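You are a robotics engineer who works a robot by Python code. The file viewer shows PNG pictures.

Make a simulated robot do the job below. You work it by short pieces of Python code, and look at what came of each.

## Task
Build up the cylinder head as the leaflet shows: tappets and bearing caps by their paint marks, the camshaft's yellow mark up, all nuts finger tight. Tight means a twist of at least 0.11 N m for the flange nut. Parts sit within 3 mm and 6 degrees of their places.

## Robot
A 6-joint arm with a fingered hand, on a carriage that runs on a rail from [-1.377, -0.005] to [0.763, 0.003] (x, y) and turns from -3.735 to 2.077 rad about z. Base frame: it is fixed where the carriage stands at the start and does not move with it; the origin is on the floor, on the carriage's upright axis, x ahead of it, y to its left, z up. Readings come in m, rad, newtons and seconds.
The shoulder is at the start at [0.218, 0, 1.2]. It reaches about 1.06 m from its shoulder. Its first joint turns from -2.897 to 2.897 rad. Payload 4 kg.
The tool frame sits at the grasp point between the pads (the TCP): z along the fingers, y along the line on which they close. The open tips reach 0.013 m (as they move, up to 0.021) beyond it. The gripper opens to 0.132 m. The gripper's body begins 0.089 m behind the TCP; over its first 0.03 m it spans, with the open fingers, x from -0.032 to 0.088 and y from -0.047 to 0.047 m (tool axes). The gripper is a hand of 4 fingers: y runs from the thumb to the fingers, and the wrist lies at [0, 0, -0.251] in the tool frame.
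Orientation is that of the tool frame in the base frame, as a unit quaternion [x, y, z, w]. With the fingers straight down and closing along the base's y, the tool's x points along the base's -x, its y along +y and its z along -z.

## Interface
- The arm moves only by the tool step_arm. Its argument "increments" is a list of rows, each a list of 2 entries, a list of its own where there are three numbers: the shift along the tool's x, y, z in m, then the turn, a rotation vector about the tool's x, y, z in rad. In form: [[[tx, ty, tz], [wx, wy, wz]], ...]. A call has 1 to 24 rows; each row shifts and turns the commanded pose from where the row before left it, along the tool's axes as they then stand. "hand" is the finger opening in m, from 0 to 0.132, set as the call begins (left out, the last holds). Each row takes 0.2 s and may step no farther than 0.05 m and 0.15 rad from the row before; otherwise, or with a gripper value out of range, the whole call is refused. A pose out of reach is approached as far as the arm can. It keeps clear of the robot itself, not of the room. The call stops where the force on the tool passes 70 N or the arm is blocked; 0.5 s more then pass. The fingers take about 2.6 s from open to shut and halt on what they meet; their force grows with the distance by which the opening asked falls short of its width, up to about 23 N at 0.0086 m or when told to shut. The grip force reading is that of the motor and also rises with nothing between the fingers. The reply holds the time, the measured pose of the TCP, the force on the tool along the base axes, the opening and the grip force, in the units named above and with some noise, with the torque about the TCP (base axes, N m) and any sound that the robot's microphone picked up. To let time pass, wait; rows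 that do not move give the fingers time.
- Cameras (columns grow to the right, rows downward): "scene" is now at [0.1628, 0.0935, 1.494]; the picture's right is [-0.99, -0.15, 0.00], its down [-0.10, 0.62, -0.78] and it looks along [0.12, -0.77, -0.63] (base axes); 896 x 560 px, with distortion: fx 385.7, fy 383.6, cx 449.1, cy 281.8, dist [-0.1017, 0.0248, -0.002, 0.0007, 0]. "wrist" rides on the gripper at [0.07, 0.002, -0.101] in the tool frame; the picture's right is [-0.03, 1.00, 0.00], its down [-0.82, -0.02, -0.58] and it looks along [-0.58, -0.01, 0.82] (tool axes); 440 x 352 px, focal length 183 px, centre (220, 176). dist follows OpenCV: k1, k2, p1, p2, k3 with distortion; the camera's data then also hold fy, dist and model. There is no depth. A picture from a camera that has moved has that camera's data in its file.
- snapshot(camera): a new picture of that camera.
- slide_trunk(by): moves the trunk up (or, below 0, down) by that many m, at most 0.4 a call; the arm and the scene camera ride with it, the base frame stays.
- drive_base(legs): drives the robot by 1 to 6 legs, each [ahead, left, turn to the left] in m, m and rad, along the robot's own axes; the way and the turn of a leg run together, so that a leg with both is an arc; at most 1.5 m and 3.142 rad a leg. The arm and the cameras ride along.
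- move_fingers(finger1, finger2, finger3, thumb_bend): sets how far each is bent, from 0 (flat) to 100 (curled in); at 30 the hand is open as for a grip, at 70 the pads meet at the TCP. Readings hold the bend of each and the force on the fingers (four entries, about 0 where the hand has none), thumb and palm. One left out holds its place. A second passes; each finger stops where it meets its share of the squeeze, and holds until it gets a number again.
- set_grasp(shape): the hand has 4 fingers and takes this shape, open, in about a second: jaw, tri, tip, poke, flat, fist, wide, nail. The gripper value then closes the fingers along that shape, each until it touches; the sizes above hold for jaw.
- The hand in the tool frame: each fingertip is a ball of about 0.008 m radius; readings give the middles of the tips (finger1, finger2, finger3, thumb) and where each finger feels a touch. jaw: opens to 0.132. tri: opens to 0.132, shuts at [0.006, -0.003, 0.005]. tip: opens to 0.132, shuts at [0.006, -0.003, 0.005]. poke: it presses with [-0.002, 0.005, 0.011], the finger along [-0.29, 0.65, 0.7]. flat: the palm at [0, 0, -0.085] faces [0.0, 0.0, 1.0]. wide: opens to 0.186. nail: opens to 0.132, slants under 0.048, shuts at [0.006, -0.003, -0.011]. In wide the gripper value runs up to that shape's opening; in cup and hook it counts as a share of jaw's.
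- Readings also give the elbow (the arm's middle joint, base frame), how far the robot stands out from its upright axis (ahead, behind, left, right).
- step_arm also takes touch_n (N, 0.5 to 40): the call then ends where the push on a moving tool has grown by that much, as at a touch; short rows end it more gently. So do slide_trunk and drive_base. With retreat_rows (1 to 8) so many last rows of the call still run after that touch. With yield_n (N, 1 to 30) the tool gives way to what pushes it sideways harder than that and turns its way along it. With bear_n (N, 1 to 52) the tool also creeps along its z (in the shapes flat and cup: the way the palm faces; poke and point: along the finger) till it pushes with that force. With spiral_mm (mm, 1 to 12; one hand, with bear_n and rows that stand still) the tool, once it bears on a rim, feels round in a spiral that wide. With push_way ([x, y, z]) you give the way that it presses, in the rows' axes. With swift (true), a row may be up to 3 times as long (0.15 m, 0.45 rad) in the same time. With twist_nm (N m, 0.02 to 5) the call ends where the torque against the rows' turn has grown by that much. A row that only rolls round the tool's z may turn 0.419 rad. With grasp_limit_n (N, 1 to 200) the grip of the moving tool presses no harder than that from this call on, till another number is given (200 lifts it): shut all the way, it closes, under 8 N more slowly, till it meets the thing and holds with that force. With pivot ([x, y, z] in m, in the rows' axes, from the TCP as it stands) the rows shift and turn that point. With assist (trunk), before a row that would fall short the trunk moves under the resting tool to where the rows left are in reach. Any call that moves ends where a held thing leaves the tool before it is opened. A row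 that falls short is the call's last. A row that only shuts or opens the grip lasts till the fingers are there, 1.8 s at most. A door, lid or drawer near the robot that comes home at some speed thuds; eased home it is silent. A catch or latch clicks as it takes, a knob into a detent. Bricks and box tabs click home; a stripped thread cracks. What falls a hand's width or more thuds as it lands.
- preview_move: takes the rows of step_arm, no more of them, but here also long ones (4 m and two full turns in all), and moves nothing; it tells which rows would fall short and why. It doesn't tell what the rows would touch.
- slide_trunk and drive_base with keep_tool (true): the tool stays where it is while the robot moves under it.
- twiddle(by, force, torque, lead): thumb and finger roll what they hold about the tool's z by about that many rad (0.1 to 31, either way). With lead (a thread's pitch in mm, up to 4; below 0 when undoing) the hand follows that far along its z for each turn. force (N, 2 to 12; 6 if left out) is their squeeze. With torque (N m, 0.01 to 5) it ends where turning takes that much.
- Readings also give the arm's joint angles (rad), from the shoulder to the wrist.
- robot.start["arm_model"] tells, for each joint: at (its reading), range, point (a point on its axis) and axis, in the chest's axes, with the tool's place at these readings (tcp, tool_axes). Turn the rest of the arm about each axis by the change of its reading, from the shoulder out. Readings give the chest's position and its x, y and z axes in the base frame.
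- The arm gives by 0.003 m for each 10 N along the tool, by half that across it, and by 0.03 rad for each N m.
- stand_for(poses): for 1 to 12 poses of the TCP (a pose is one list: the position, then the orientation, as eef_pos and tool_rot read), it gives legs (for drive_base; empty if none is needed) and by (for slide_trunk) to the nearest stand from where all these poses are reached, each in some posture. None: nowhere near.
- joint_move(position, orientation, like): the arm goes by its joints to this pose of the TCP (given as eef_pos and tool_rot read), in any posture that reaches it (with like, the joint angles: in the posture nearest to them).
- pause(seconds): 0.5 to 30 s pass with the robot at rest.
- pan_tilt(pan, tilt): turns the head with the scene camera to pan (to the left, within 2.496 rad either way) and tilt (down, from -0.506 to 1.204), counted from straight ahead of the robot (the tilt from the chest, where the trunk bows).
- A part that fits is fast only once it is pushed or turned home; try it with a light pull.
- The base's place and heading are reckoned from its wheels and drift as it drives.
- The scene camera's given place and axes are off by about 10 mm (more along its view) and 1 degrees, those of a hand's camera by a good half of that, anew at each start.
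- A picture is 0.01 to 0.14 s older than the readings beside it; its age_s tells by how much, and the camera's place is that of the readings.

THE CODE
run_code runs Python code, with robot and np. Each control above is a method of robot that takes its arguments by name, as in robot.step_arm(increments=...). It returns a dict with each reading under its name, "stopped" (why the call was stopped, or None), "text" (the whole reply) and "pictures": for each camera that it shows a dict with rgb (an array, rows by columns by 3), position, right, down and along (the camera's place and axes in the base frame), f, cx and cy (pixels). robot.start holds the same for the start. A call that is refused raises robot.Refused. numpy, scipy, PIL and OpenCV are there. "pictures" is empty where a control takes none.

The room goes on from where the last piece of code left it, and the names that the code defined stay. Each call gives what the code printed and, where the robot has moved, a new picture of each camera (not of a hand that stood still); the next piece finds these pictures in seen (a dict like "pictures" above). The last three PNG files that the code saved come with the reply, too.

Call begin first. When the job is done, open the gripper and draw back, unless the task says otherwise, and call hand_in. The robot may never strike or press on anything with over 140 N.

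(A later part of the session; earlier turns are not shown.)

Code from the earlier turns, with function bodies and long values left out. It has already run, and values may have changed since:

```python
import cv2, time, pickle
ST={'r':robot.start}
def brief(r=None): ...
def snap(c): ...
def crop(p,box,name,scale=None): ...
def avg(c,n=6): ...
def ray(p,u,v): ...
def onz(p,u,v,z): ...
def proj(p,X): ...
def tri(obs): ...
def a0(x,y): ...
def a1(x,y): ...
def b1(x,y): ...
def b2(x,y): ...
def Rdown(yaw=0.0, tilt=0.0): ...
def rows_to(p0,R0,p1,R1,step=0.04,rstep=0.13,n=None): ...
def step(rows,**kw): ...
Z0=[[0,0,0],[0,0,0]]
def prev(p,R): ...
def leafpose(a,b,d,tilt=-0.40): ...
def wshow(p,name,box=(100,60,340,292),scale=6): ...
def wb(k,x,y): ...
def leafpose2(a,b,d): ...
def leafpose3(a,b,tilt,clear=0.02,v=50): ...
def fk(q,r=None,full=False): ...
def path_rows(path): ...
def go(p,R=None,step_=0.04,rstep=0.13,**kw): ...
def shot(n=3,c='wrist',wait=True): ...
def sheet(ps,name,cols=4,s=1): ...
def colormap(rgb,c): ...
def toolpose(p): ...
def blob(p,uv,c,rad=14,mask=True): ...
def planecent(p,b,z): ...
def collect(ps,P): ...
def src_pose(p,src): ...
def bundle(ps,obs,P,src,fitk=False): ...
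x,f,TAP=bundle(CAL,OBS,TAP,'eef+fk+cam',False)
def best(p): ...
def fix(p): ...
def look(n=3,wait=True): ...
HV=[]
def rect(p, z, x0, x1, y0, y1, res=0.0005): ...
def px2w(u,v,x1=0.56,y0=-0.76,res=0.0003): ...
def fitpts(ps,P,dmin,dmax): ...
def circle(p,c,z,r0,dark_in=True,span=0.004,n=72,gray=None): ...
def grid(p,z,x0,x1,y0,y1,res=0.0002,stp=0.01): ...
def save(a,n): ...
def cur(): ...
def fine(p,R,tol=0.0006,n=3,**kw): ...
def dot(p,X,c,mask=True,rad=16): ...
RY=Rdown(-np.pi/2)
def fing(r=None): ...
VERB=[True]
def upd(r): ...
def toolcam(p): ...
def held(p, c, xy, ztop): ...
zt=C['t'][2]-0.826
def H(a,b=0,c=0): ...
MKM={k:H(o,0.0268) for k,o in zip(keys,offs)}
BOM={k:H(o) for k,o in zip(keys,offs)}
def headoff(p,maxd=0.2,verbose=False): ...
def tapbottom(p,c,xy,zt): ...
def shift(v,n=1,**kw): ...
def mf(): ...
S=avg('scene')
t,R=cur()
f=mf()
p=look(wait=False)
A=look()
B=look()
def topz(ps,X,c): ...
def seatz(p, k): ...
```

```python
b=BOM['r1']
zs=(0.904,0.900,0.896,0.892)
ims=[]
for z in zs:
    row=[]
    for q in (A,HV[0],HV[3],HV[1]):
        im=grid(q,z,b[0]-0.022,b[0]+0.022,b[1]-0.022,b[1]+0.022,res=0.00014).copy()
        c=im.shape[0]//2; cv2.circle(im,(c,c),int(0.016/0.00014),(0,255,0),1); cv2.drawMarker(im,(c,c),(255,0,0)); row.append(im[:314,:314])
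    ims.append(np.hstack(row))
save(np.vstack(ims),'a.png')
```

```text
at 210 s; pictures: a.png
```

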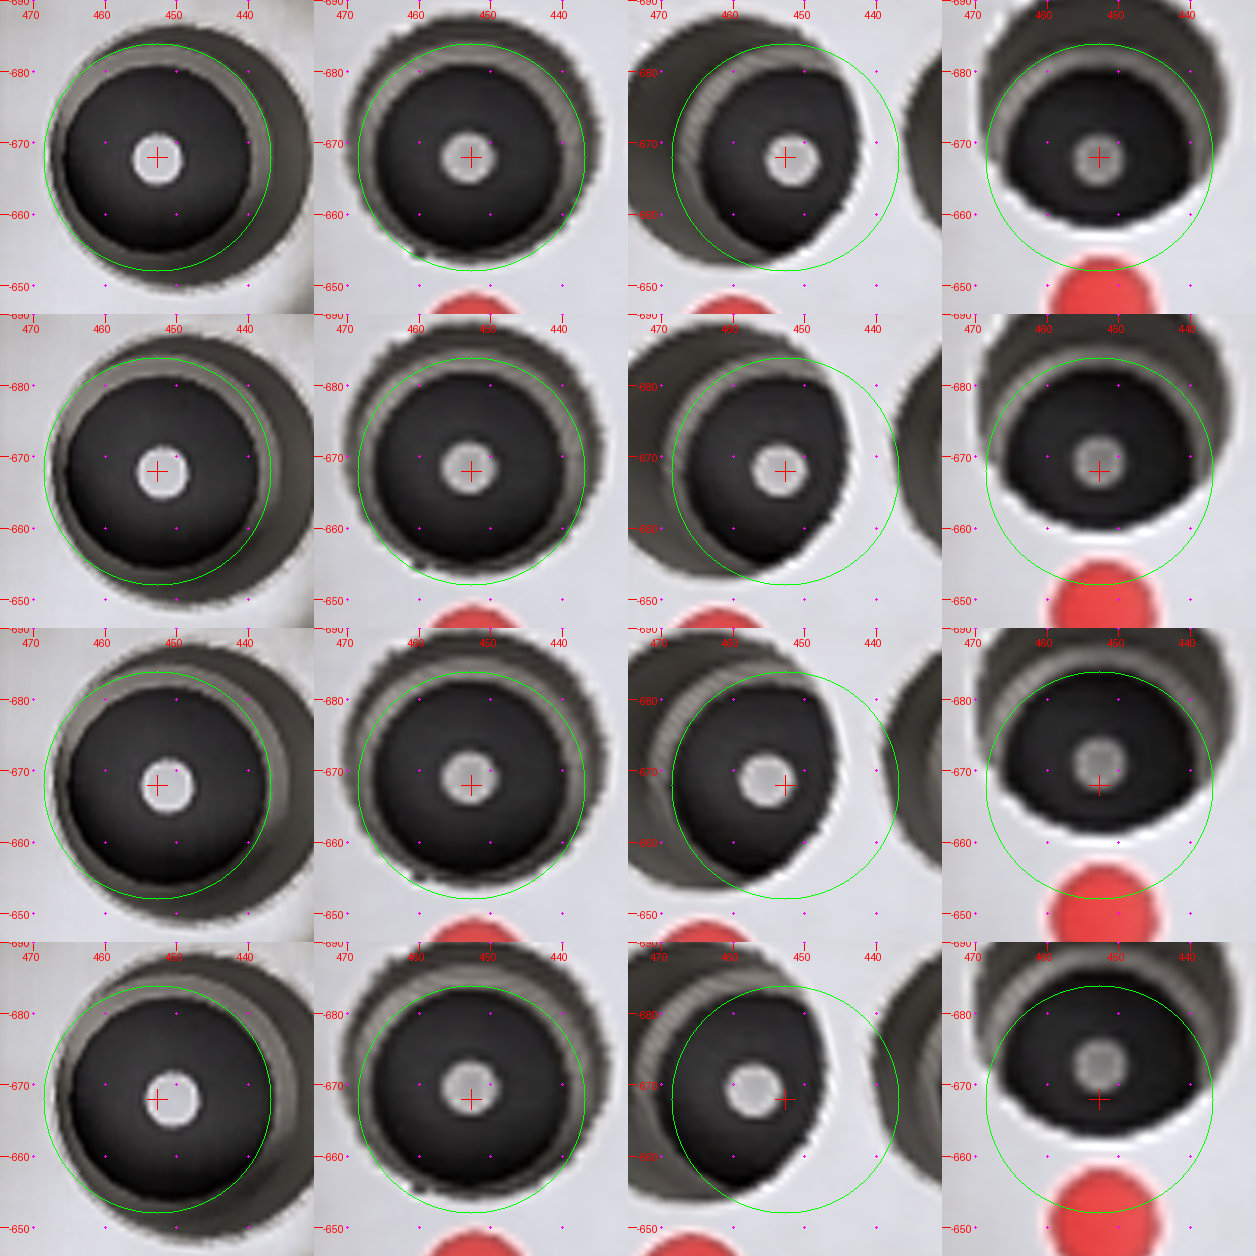

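```python
SAFE=1.02
def travel(xy,R,z=SAFE,step_=0.04,**kw):
    t,Rc=cur()
    if t[2]<z-0.003: go([t[0],t[1],z],Rc,step_=0.025,**kw)
    go([xy[0],xy[1],z],R,step_=step_,**kw)
def pick_tap(k,xo,R,opening=0.045,force=12,zg=0.826):
    X=TAP[k].copy(); X[2]=0.826; c=k[0]; off=R@np.array([xo,0,0])
    travel(X-off,R,hand=opening)
    go([*(X-off)[:2],0.865],R,step_=0.03); p=look(); d=dot(p,X,c,False,rad=10)
    if d is None or np.linalg.norm(d[0]-X)>0.004 or not 0.0165<d[1]<0.019: print('not where expected',d); return None
    X=d[0]; tg=np.array([*(X-off)[:2],zg])
    r=go(tg,R,step_=0.005,touch_n=5)
    if r['stopped']: return None
    p=look(); d=dot(p,X,c,False,rad=10)
    if d is None or np.linalg.norm(d[0]-X)>0.003: print('moved',d); return None
    e=d[0]-(p['t']+p['R']@np.array([xo,0,0])); e[2]=zg-p['t'][2]; print('pre-grip err',e*1000)
    if np.abs(e).max()>0.0008:
        shift(e); p=look(); d=dot(p,X,c,False,rad=10); e=d[0]-(p['t']+p['R']@np.array([xo,0,0])); e[2]=zg-p['t'][2]; print('pre-grip err',e*1000)
    step([Z0],hand=0.0,grasp_limit_n=force); C=look(); brief(); fing()
    zt=C['t'][2]-0.826; print('held',held(C,c,(xo,0),zt))
    shift([0,0,0.02],3); D=look(); print('lifted',held(D,c,(xo,0),zt)); fing()
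    crop(p,(150,90,300,240),'a.png',4); 
    save(np.hstack([cv2.resize(q['rgb'][90:240,150:300],None,fx=4,fy=4,interpolation=cv2.INTER_CUBIC) for q in (p,C,D)]),'a.png')
    return zt
zt=pick_tap('g1',-0.018,RY)
```

```text
pre-grip err [-0.2996 -0.7228 -0.7576]
t 223.4 pos [0.7427, -0.6509, 0.8268] z [-0.002 -0.004 -1.   ] y [ 0.    -1.     0.004] F [-0.3, 0.5, -1.5] T [0.01, -0.01, 0.0] w 0.0097 gf 11.7 stop None
 tips [[0.0185, 0.0035, 0.0047], [-0.0179, 0.0212, 0.0047], [-0.0177, -0.0207, 0.005], [0.0189, -0.0057, 0.0034]] ff [0.1, 10.3, 10.3, 0.1, 0.2, 0.1] bend [72.0, 62.0, 62.0, 70.0]
  > mean force: [0.2, -0.18, -0.6]
  > touch: [-, [-0.0182, 0.0159, 0.0049], [-0.0186, -0.017, 0.0056], -]
held (array([-0.0187,  0.0001,  0.0006]), np.float64(0.016846262053481192))
lifted (array([-0.0187,  0.0001,  0.0006]), np.float64(0.01684074287327696))
 tips [[0.0185, 0.0035, 0.0047], [-0.0179, 0.0212, 0.0047], [-0.0177, -0.0207, 0.005], [0.0189, -0.0057, 0.0034]] ff [0.1, 10.4, 10.3, 0.0, 0.1, 0.0] bend [72.0, 62.0, 62.0, 70.0]
  > mean force: [0.2, -0.33, -0.9]
  > touch: [-, [-0.0187, 0.0165, 0.0051], [-0.0174, -0.0169, 0.0049], -]
at 226 s; pictures: scene, wrist, a.png
```

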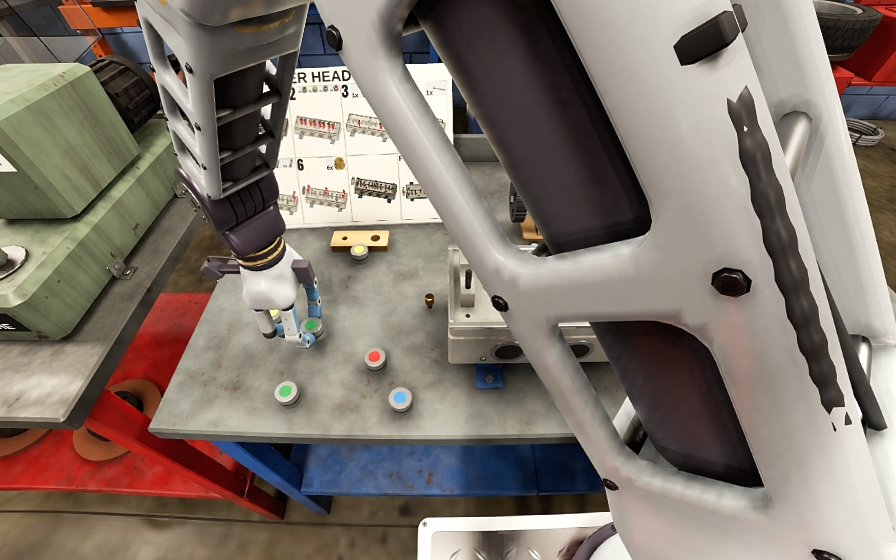

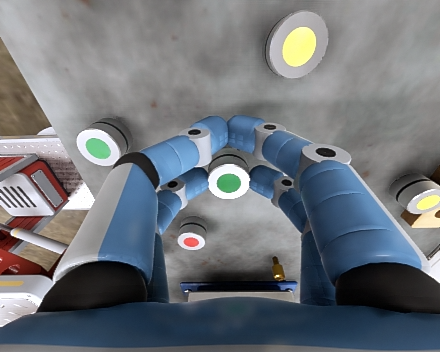

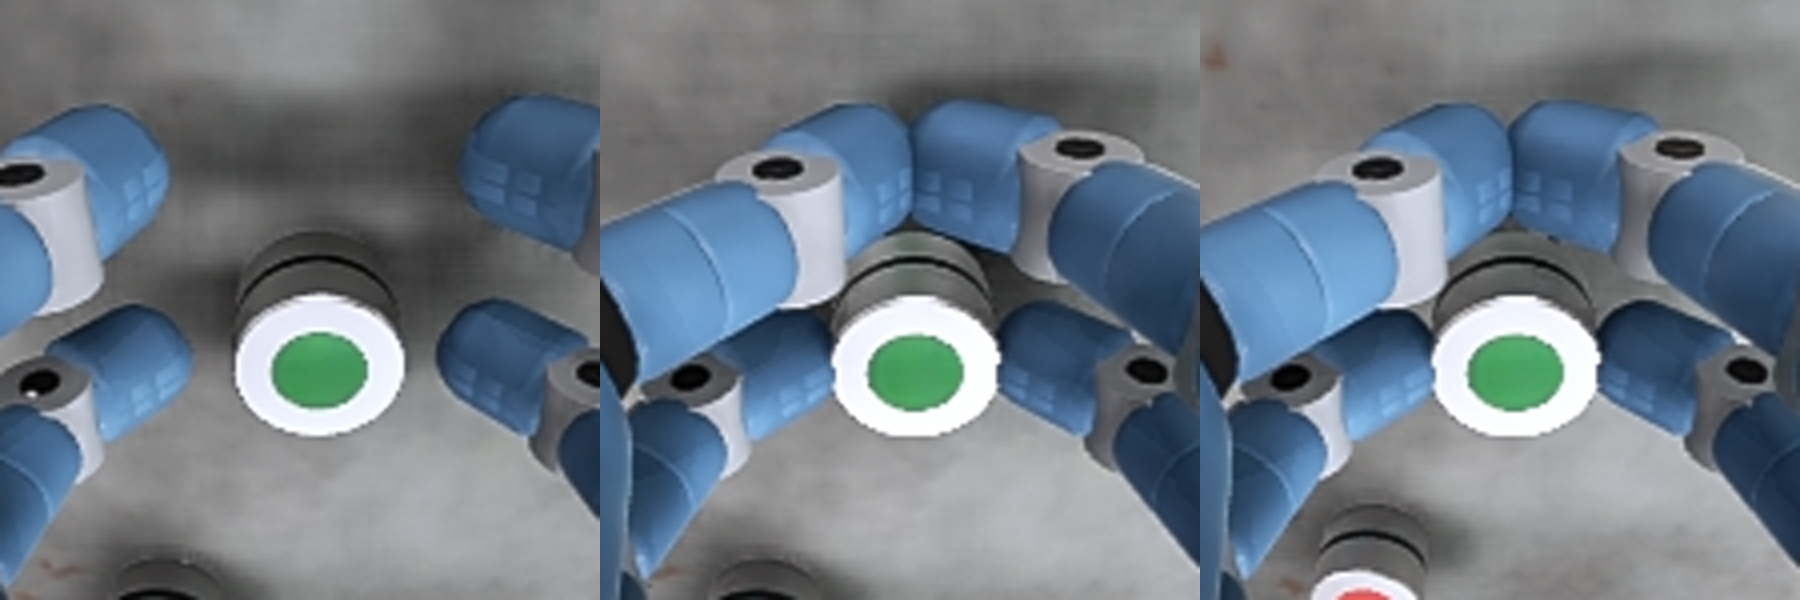

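```python
def tap_err(p,k,xo,zt):
    e=headoff(p); 
    if e is None: e=np.zeros(3); print('no mark seen')
    return BOM[k]+e-tapbottom(p,k[0],(xo,0),zt)
def hover_tap(k,xo,zt,R):
    b=BOM[k]-R@np.array([xo,0,0])
    travel(b,R,step_=0.03)
    go([b[0],b[1],0.9203+0.026+zt+0.012],R,step_=0.012,touch_n=5); p=look(); err=tap_err(p,k,xo,zt); print('err',err*1000)
    shift([err[0],err[1],err[2]+0.005],2); p=look(); err=tap_err(p,k,xo,zt); print('err',err*1000)
    for i in range(3):
        if np.linalg.norm(err[:2])<0.0005: break
        shift([err[0]*0.8,err[1]*0.8,-0.0007]); p=look(); err=tap_err(p,k,xo,zt); print('err',err*1000)
    return p,err
p,err=hover_tap('g4',-0.018,zt,RY); print(held(p,'g',(-0.018,0),zt))
crop(p,(120,60,330,260),'a.png',5)
```

```text
err [ -0.0344   0.2867 -12.5214]
err [-0.2121  0.5717 -4.7862]
err [ 0.8495 -0.3557 -4.9509]
err [-0.1614 -0.3935 -3.5099]
(array([-0.0187,  0.0001,  0.0006]), np.float64(0.016832776589390433))
at 243 s; pictures: scene, wrist, a.png
```

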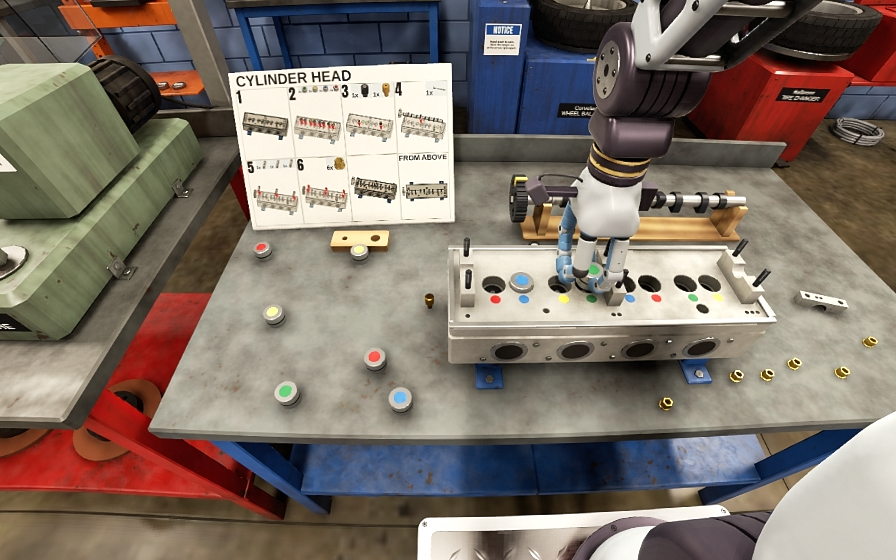

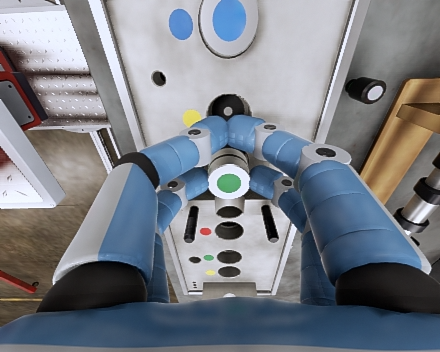

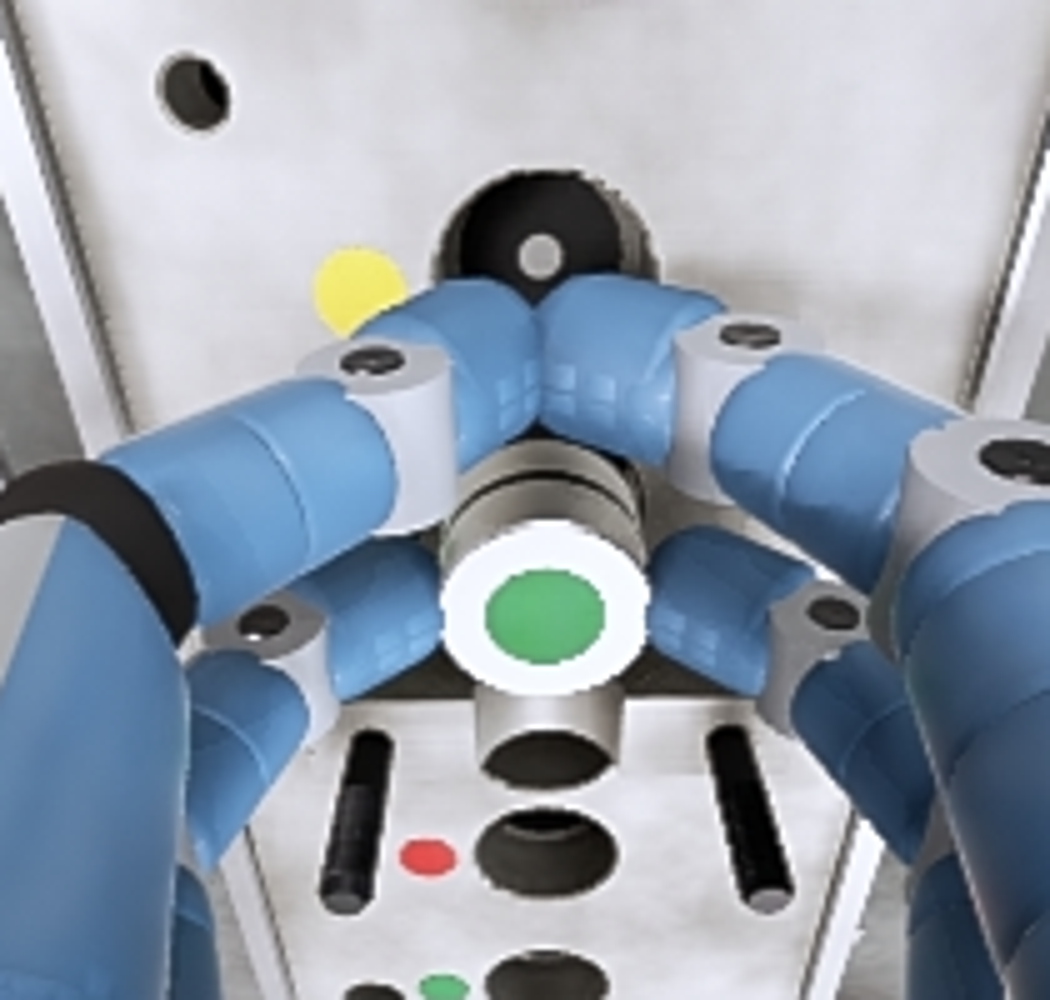

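```python
def roundness(p,b,z):
    xs,ys,w=b
    d=np.outer((xs-p['cx'])/p['f'],p['right'])+np.outer((ys-p['cy'])/p['f'],p['down'])+p['along']
    s=(z-p['position'][2])/d[:,2]; X=(p['position']+d*s[:,None])[:,:2]; a=w*s**2/np.abs(d[:,2])
    ev=np.linalg.eigvalsh(np.cov(X.T,aweights=a)); return np.sqrt(ev[0]/ev[1])
def headoff(p,maxd=0.2,verbose=False):
    es=[];ws=[]
    for k,X in MKM.items():
        dist=np.linalg.norm(X-p['position'])
        if dist>maxd or (X-p['position'])@p['along']<0.03: continue
        b=blob(p,proj(p,X),k[0],rad=5,mask=False)
        if b is None: continue
        d=planecent(p,b,X[2]); ro=roundness(p,b,X[2])
        if verbose: print('   mark',k,(d[0]-X)*1000,round(d[1]*1000,1),round(ro,3))
        if ro<0.93 or not 0.0128<d[1]<0.0150 or np.linalg.norm(d[0]-X)>0.004: continue
        es.append(d[0]-X); ws.append(1/dist**4)
    if not es: return None
    return np.average(es,0,ws)
headoff(p,verbose=True); print(tap_err(p,'g4',-0.018,zt)*1000)
def lower(ztarget,F0,tries=5,touch=5,rowlen=0.0015,give=0.0006):
    for i in range(tries):
        t,R=cur()
        if t[2]<ztarget+0.0008: return True
        n=max(1,int(np.ceil((t[2]-ztarget)/rowlen)))
        VERB[0]=False; r=shift([0,0,ztarget-t[2]],min(n,24),touch_n=touch); VERB[0]=True
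        f=mf()-F0; t,R=cur(); print('  low',t,'F',f,'T',ST['r']['torque'],'stop' if r['stopped'] else '')
        if not r['stopped']: return True
        lat=np.linalg.norm(f[:2])
        if lat>0.8: shift([*(f[:2]/lat*give),0])
        elif f[2]>2: return False
    return cur()[0][2]<ztarget+0.001
F0=mf(); print(F0)
ok=lower(0.9355,F0); p=look(); print(ok,tap_err(p,'g4',-0.018,zt)*1000,held(p,'g',(-0.018,0),zt))
```

```text
mark b2 [-0.317   0.3208  0.    ] 13.7 0.994
   mark y3 [ 0.7838  0.7576 -0.    ] 12.1 0.746
[-0.1614 -0.3935 -3.5099]
[-0.36  0.06 -0.79]
  low [ 0.3413 -0.6687  0.936 ] F [ 0.51 -0.59  0.04] T [-0.01, -0.01, 0.01] 
True [-0.4622 -0.0858 11.0697] (array([-0.0186,  0.0001,  0.0006]), np.float64(0.016880689015921282))
at 250 s; pictures: scene, wrist
```

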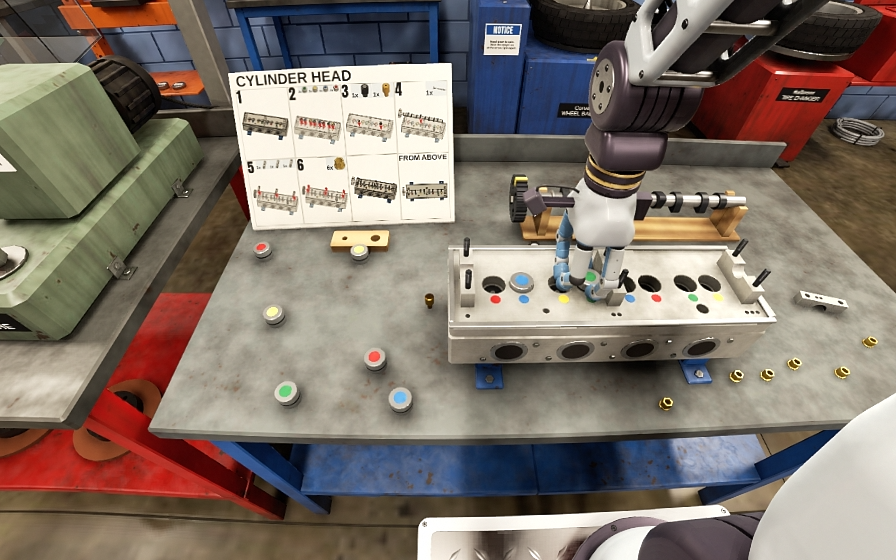

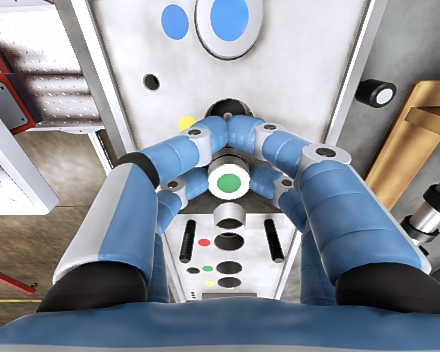

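```python
def release_tap(k,opening=0.042):
    step([Z0]*3,hand=opening); A=look(); print('seat',k,seatz(A,k)); 
    shift([0,0,0.07],4); return A
A=release_tap('g4'); crop(A,(120,60,330,260),'b.png',4)
zt=pick_tap('b2',0.018,RY)
```

```text
seat g4 [ 0.0023 -0.0583  7.4997]
pre-grip err [ 0.095  -0.954  -1.9137]
pre-grip err [0.4505 0.0873 0.9509]
t 265.0 pos [0.5625, -0.5444, 0.8254] z [ 0.006 -0.002 -1.   ] y [ 0.004 -1.     0.002] F [0.0, 0.0, 0.8] T [0.0, -0.02, 0.01] w 0.0175 gf 2.9 stop None
 tips [[0.0178, 0.0233, 0.0058], [-0.0181, 0.0053, 0.0059], [-0.0177, -0.0092, 0.0055], [0.0191, -0.0229, 0.0059]] ff [0.5, 0.0, 0.0, 0.1, 0.3, 0.0] bend [61.0, 71.0, 69.0, 61.0]
  > mean force: [0.0, -0.28, 0.22]
  > touch: [[0.0182, 0.0162, 0.0058], -, -, [0.019, -0.0154, 0.0058]]
held (array([ 0.0185, -0.0003, -0.0009]), np.float64(0.0176643630931653))
lifted (array([ 0.0183, -0.0004, -0.0009]), np.float64(0.017634582833765972))
 tips [[0.0182, 0.0215, 0.0047], [-0.0188, 0.0024, 0.0049], [-0.0178, -0.0075, 0.0045], [0.019, -0.0204, 0.0043]] ff [10.6, 0.0, 0.1, 0.1, 10.6, 0.0] bend [62.0, 72.0, 71.0, 61.0]
  > mean force: [-0.28, -0.44, -0.63]
  > touch: [[0.0179, 0.0163, 0.0049], -, -, [0.0187, -0.0154, 0.0058]]
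at 267 s; pictures: scene, wrist, b.png, a.png
```

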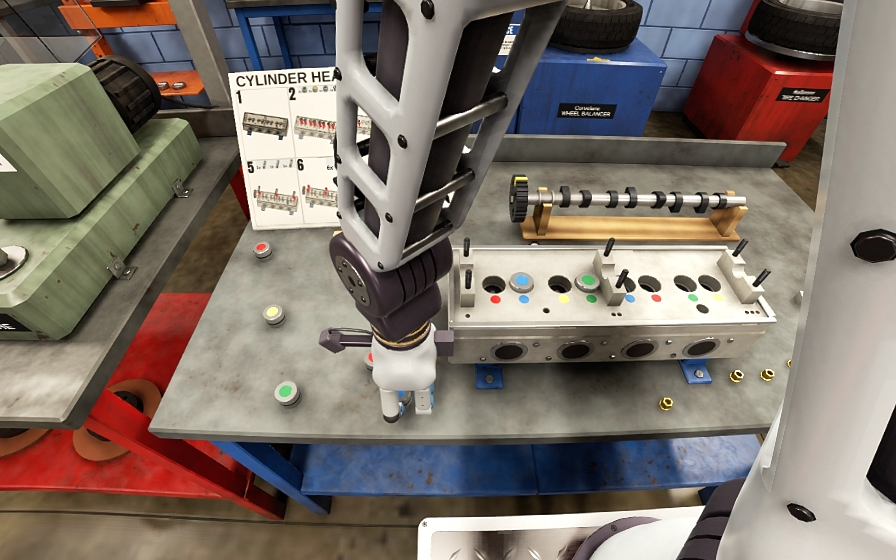

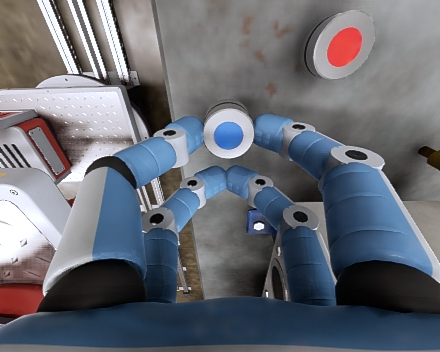

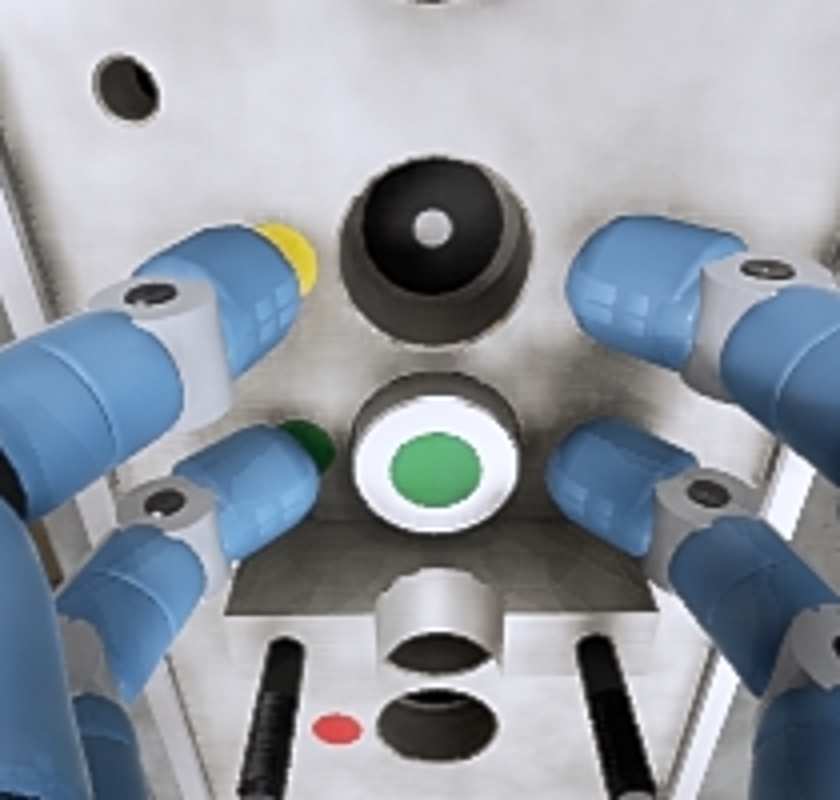

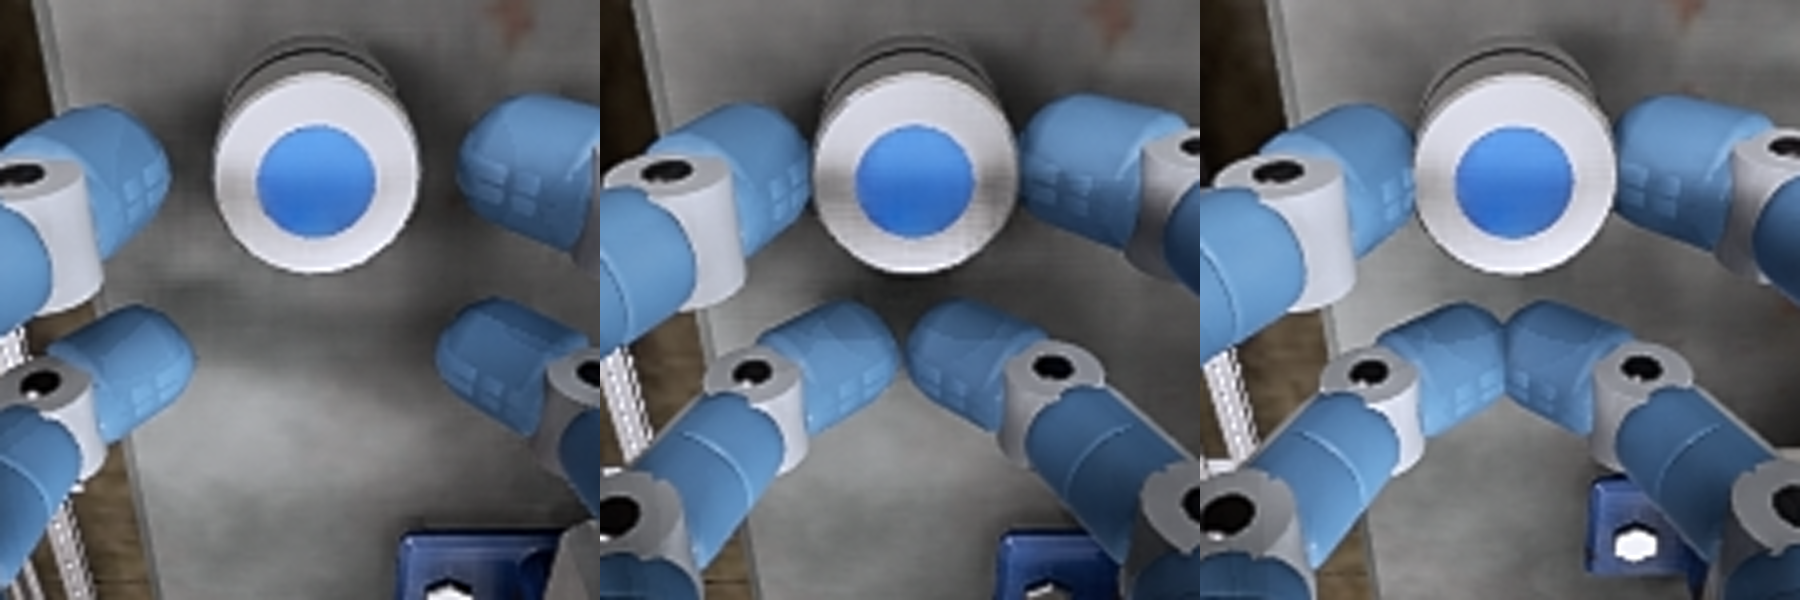

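```python
def grip(force,need=None,maxt=5):
    step([Z0],hand=0.0,grasp_limit_n=force)
    for i in range(maxt*2):
        if ST['r']['grasp_force']>0.85*force: break
        upd(robot.pause(seconds=0.5))
    upd(robot.pause(seconds=0.5))
def insert_tap(k,xo,zt,R,zend=0.9355,opening=0.042):
    p,err=hover_tap(k,xo,zt,R); headoff(p,verbose=True); crop(p,(120,0,330,260),'b.png',4)
    if np.linalg.norm(err[:2])>0.001: print('not lined up'); return False
    F0=mf(); ok=lower(zend+zt,F0); p=look(); err=tap_err(p,k,xo,zt); print(ok,err*1000,held(p,k[0],(xo,0),zt))
    if ok and np.linalg.norm(err[:2])<0.002:
        A=release_tap(k,opening); crop(A,(120,0,330,260),'c.png',4); return True
    return False
insert_tap('b5',0.018,zt,RY)
```

```text
err [ -1.1128  -0.1194 -10.707 ]
err [-0.1828  0.106  -6.1136]
   mark g4 [-0.047   0.9478  0.    ] 13.4 0.985
   mark b5 [-9.4674  1.952  -0.    ] 24.9 0.648
   mark r6 [-0.1285  0.7226 -0.    ] 13.6 0.983
   mark g7 [-1.587  -0.9033  0.    ] 10.1 0.61
  low [ 0.2505 -0.6683  0.9338] F [-0.6  -0.22  3.45] T [-0.04, -0.04, 0.02] 
True [-0.0105 -0.4342 11.7351] (array([ 0.0183, -0.0009, -0.0009]), np.float64(0.017664154776134165))
seat b5 [-0.0092  0.1743  8.108 ]
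at 286 s; pictures: scene, wrist, b.png, c.png
```

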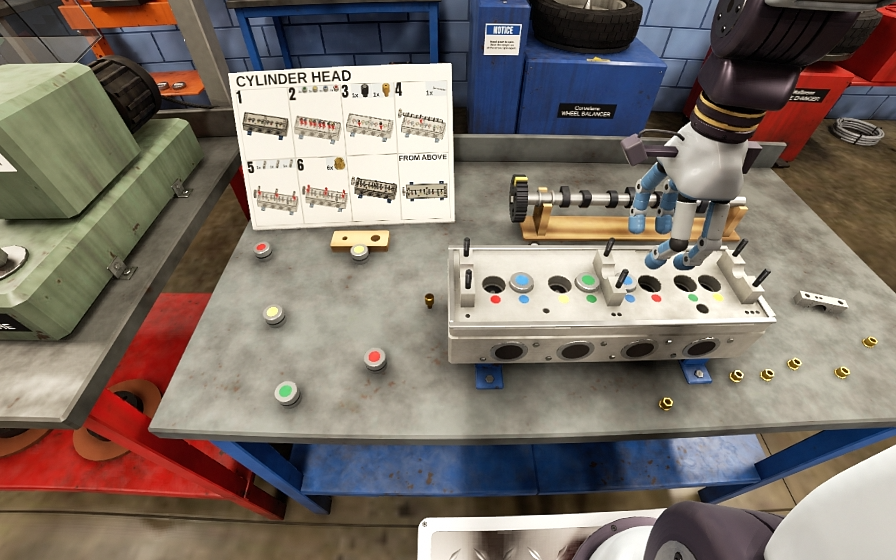

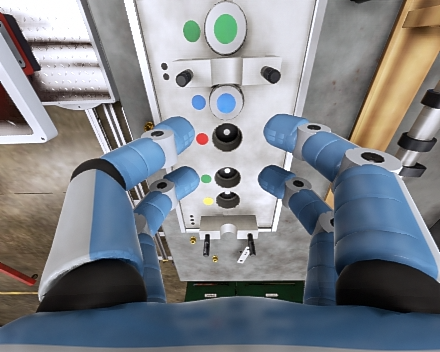

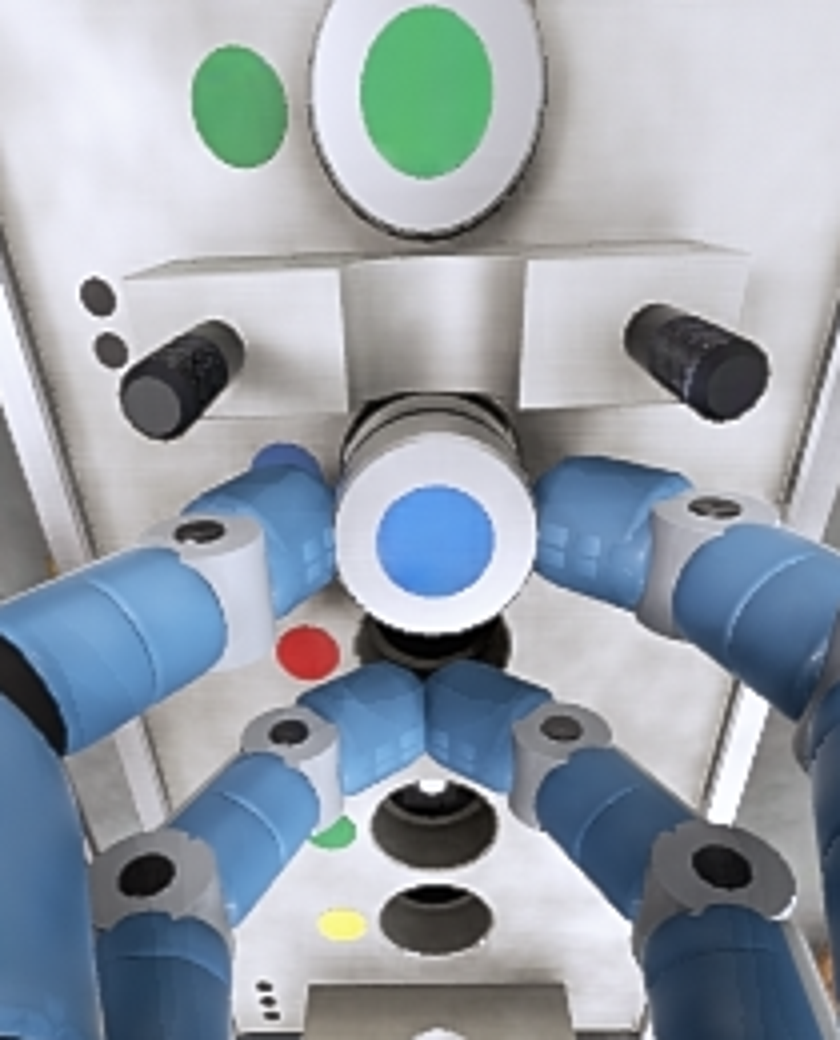

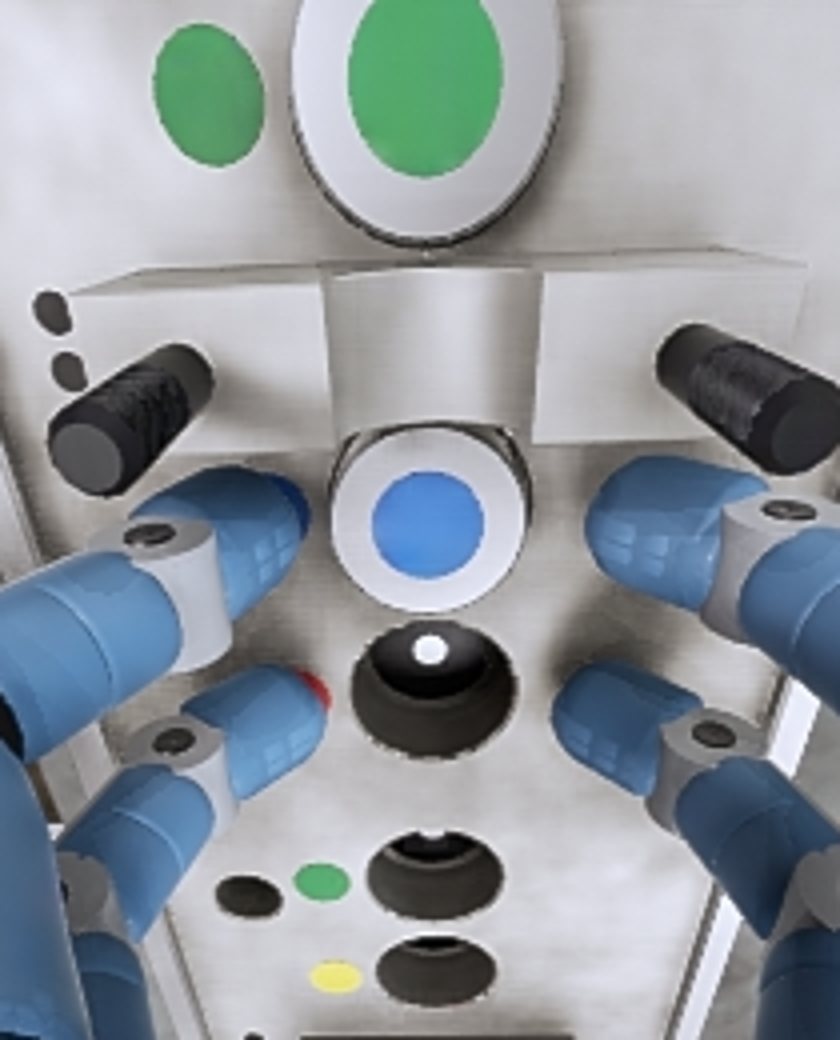

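```python
def pick_tap(k,xo,R,opening=0.045,force=12,zg=0.826,spread=None):
    X=TAP[k].copy(); X[2]=0.826; c=k[0]; off=R@np.array([xo,0,0])
    travel(X-off,R,hand=opening)
    go([*(X-off)[:2],0.865],R,step_=0.03); p=look(); d=dot(p,X,c,False,rad=10)
    if d is None or np.linalg.norm(d[0]-X)>0.004 or not 0.0162<d[1]<0.019: print('not where expected',d); return None
    X=d[0]; tg=np.array([*(X-off)[:2],zg])
    r=go(tg,R,step_=0.005,touch_n=5)
    if r['stopped']: return None
    p=look(); d=dot(p,X,c,False,rad=10)
    if d is None or np.linalg.norm(d[0]-X)>0.003: print('moved',d); return None
    e=d[0]-(p['t']+p['R']@np.array([xo,0,0])); e[2]=zg-p['t'][2]; print('pre-grip err',e*1000)
    if np.abs(e).max()>0.0012:
        shift(e*0.7); p=look(); d=dot(p,X,c,False,rad=10); e=d[0]-(p['t']+p['R']@np.array([xo,0,0])); e[2]=zg-p['t'][2]; print('pre-grip err',e*1000)
    grip(force)
    if spread:
        upd(robot.move_fingers(**(dict(finger1=spread,thumb_bend=spread) if xo<0 else dict(finger2=spread,finger3=spread)))); upd(robot.pause(seconds=1.0))
    C=look(); print(ST['r']['fingertips'],ST['r']['finger forces'])
    zt=C['t'][2]-0.826; print('held',held(C,c,(xo,0),zt))
    if sorted(ST['r']['finger forces'])[-2]<3: print('weak hold'); return None
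    shift([0,0,0.02],3); D=look(); print('lifted',held(D,c,(xo,0),zt),ST['r']['finger forces'])
    save(np.hstack([cv2.resize(q['rgb'][90:240,150:300],None,fx=4,fy=4,interpolation=cv2.INTER_CUBIC) for q in (p,C,D)]),'a.png')
    return zt
zt=pick_tap('y2',-0.018,RY,spread=52)
```

```text
pre-grip err [ 1.1871  0.6159 -0.6468]
[[0.0181, 0.0125, 0.0059], [-0.0174, 0.0223, 0.005], [-0.0184, -0.021, 0.0051], [0.0188, -0.023, 0.0049]] [0.0, 4.8, 4.8, 0.0, 0.1, 0.0]
held (array([-0.017 ,  0.0007,  0.0009]), np.float64(0.01713528257627413))
lifted (array([-0.0167,  0.0004,  0.0009]), np.float64(0.017195088012971694)) [0.1, 4.7, 4.6, 0.0, 0.1, 0.1]
at 304 s; pictures: scene, wrist, a.png
```

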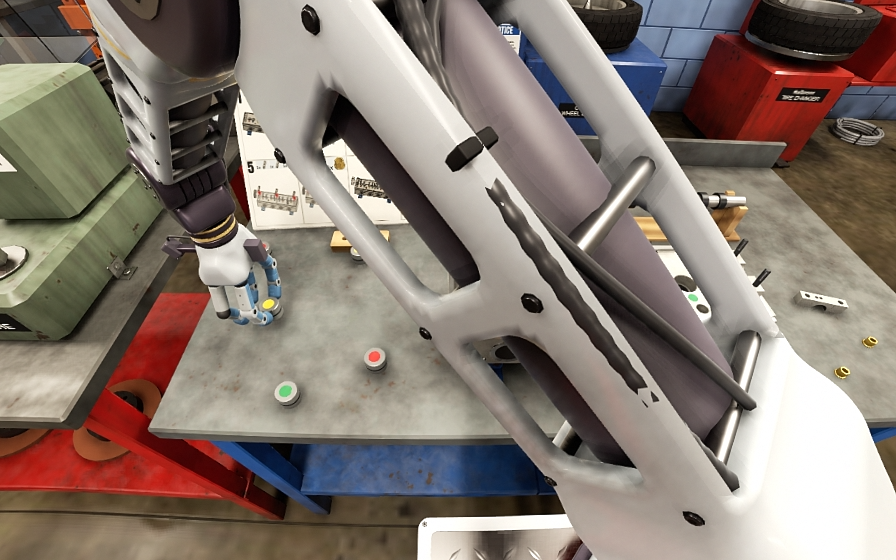

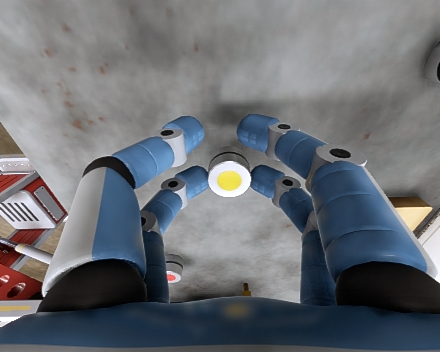

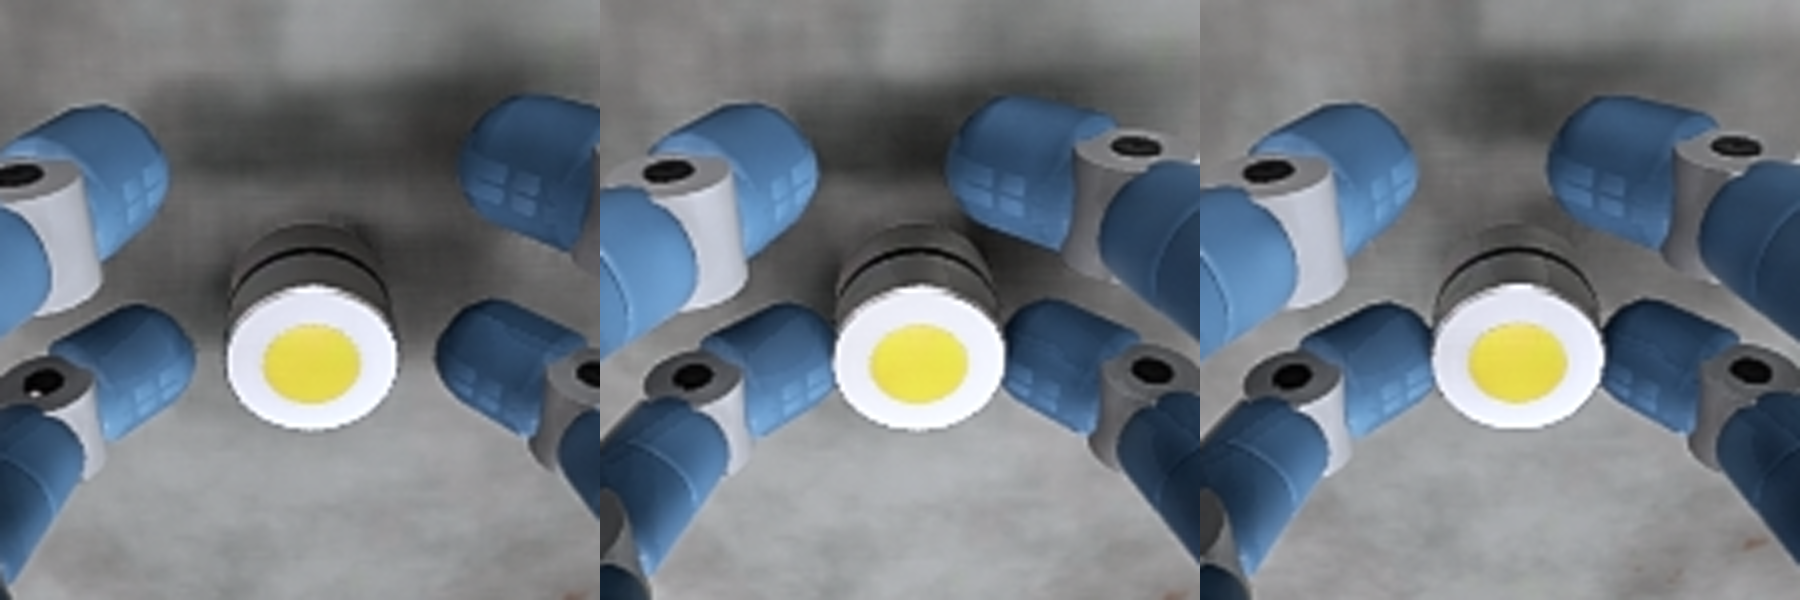

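```python
shift([0,0,-0.0198],6,touch_n=3); brief()
for i in range(2):
    r=upd(robot.move_fingers(finger1=52,thumb_bend=52,finger2=70,finger3=70)); print(r['time'],r['bend'],r['fingertips'],r['finger forces'],r['grasp_force'])
r=upd(robot.pause(seconds=1.0)); print(r['bend'],r['fingertips'],r['finger forces'],r['grasp_force'])
C=look(); zt=C['t'][2]-0.826; print(held(C,'y',(-0.018,0),zt))
```

```text
t 306.0 pos [0.8199, -0.6906, 0.8268] z [-0.    -0.002 -1.   ] y [-0.004 -1.     0.002] F [0.0, 0.0, -0.3] T [0.01, 0.01, 0.02] w 0.0211 gf 4.7 stop None
306.8 [61.0, 60.0, 61.0, 52.0] [[0.0175, 0.0224, 0.0053], [-0.0184, 0.0222, 0.0055], [-0.0181, -0.0209, 0.008], [0.0186, -0.0385, 0.0061]] [0.0, 1.4, 2.0, 0.0, 0.1, 0.0] 2.1
307.7 [54.0, 59.0, 62.0, 52.0] [[0.0175, 0.0337, 0.006], [-0.0171, 0.024, 0.0082], [-0.0175, -0.0192, 0.0079], [0.0186, -0.0385, 0.0061]] [0.1, 3.0, 2.7, 0.0, 0.0, 0.0] 2.8
[54.0, 59.0, 62.0, 52.0] [[0.0175, 0.0337, 0.006], [-0.0171, 0.024, 0.0082], [-0.0175, -0.0192, 0.0079], [0.0186, -0.0385, 0.0061]] [0.0, 3.1, 2.6, 0.1, 0.0, 0.0] 2.1
(array([-0.0167,  0.0026,  0.001 ]), np.float64(0.01702419657995112))
at 309 s; pictures: scene, wrist
```

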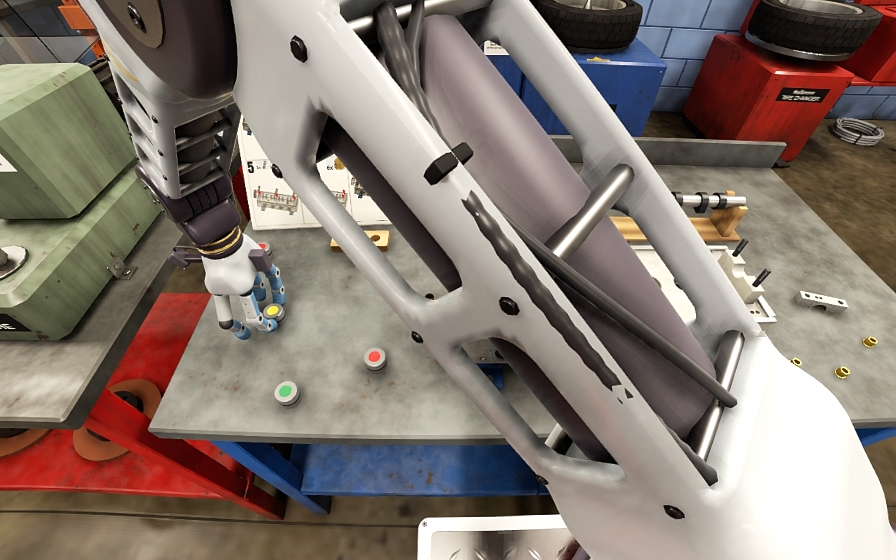

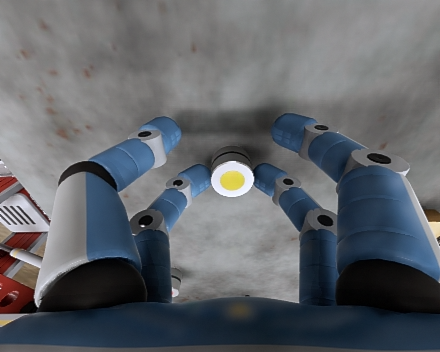

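```python
step([Z0],hand=0.045); upd(robot.pause(seconds=0.5)); fing(); shift([0,0,0.04],3)
G={}
def tapdot(p):
    q=dict(G['C']); q['rgb']=p['rgb']; d=dot(q,G['X'],G['c'],False,rad=8)
    return G['C']['R'].T@(d[0]-G['C']['t'])
def tap_err(p,k):
    e=headoff(p)
    if e is None: e=np.zeros(3); print('no mark seen')
    return BOM[k]+e-(p['t']+p['R']@(tapdot(p)+0.026*G['ax']))
def pick_tap(k,xo,R,opening=0.045,force=12,high=True):
    X=TAP[k].copy(); X[2]=0.826; c=k[0]; cp=np.array([xo,0,0.005]); dn=np.array([0,0,-0.0048])
    tg=lambda X:X+dn-R@cp
    if high: travel(tg(X),R,hand=opening)
    go(tg(X)+[0,0,0.04],R,step_=0.03); p=look(); d=dot(p,X,c,False,rad=10)
    if d is None or np.linalg.norm(d[0]-X)>0.005 or not 0.0162<d[1]<0.019: print('not where expected',d); return False
    X=d[0]
    r=go(tg(X),R,step_=0.005,touch_n=5)
    if r['stopped']: return False
    for i in range(2):
        p=look(); d=dot(p,X,c,False,rad=10)
        if d is None or np.linalg.norm(d[0]-X)>0.003: print('moved',d); return False
        e=d[0]+dn-(p['t']+p['R']@cp); print('pre-grip err',e*1000)
        if np.abs(e).max()<0.0011 or i: break
        shift(e*0.7)
    grip(force)
    C=look(); print(ST['r']['fingertips'],ST['r']['finger forces'])
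    G.update(C=C,X=d[0],c=c,ax=C['R'].T@np.array([0,0,-1.])); print('held',tapdot(C)*1000)
    if sorted(ST['r']['finger forces'])[-2]<3: print('weak hold'); return False
    shift([0,0,0.02],3); D=look(); print('lifted',tapdot(D)*1000,ST['r']['finger forces'])
    save(np.hstack([cv2.resize(q['rgb'][90:240,150:300],None,fx=4,fy=4,interpolation=cv2.INTER_CUBIC) for q in (p,C,D)]),'a.png')
    return np.linalg.norm(tapdot(D)-tapdot(C))<0.001
def insert_tap(k,R,depth=0.0105,opening=0.042):
    bot=tapdot(G['C'])+0.026*G['ax']; b=BOM[k]-R@bot
    travel(b,R,step_=0.03)
    r=go(b+[0,0,0.013],R,step_=0.012,touch_n=5)
    if r['stopped']: return False
    p=look(); err=tap_err(p,k); print('err',err*1000)
    shift([err[0],err[1],err[2]+0.005],2); p=look(); err=tap_err(p,k); print('err',err*1000)
    for i in range(3):
        if np.linalg.norm(err[:2])<0.0005: break
        shift([err[0]*0.7,err[1]*0.7,-0.0007]); p=look(); err=tap_err(p,k); print('err',err*1000)
    crop(p,(120,0,330,260),'b.png',3.5)
    if np.linalg.norm(err[:2])>0.001: print('not lined up'); return False
    F0=mf(); ok=lower(b[2]-depth,F0); p=look(); err=tap_err(p,k); print(ok,err*1000,tapdot(p)*1000)
    if ok and np.linalg.norm(err[:2])<0.002:
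        A=release_tap(k,opening); crop(A,(120,0,330,260),'c.png',3.5); return True
    return False
if pick_tap('y2',-0.018,RY,high=False): print(insert_tap('y8',RY))
```

```text
tips [[0.0176, 0.0316, 0.0058], [-0.0177, 0.0251, 0.0083], [-0.0187, -0.0209, 0.008], [0.0184, -0.035, 0.0055]] ff [0.1, 0.3, 0.1, 0.0, 0.0, 0.0] bend [55.0, 58.0, 61.0, 54.0]
  > mean force: [-0.01, -0.15, 0.33]
pre-grip err [ 0.1127 -0.348  -0.0146]
[[0.0174, 0.0086, 0.0054], [-0.0179, 0.0207, 0.0053], [-0.0182, -0.022, 0.0051], [0.0191, -0.0015, 0.0048]] [0.0, 10.6, 10.6, 0.1, 0.0, 0.1]
held [-18.2459  -0.1636   0.0884]
lifted [-18.2347  -0.1581   0.0884] [0.1, 10.6, 10.6, 0.0, 0.1, 0.1]
err [ -0.1453   1.2791 -11.9955]
err [-0.1711  0.1972 -4.6156]
  low [ 0.1568 -0.6699  0.937 ] F [ 0.1   0.14 -0.36] T [0.01, -0.03, -0.01] 
no mark seen
True [ 0.109  -0.0843  9.3922] [-18.2522  -0.0144   0.0889]
seat y8 [-0.0233  0.6722  7.8833]
True
at 343 s; pictures: scene, wrist, a.png, b.png, c.png
```

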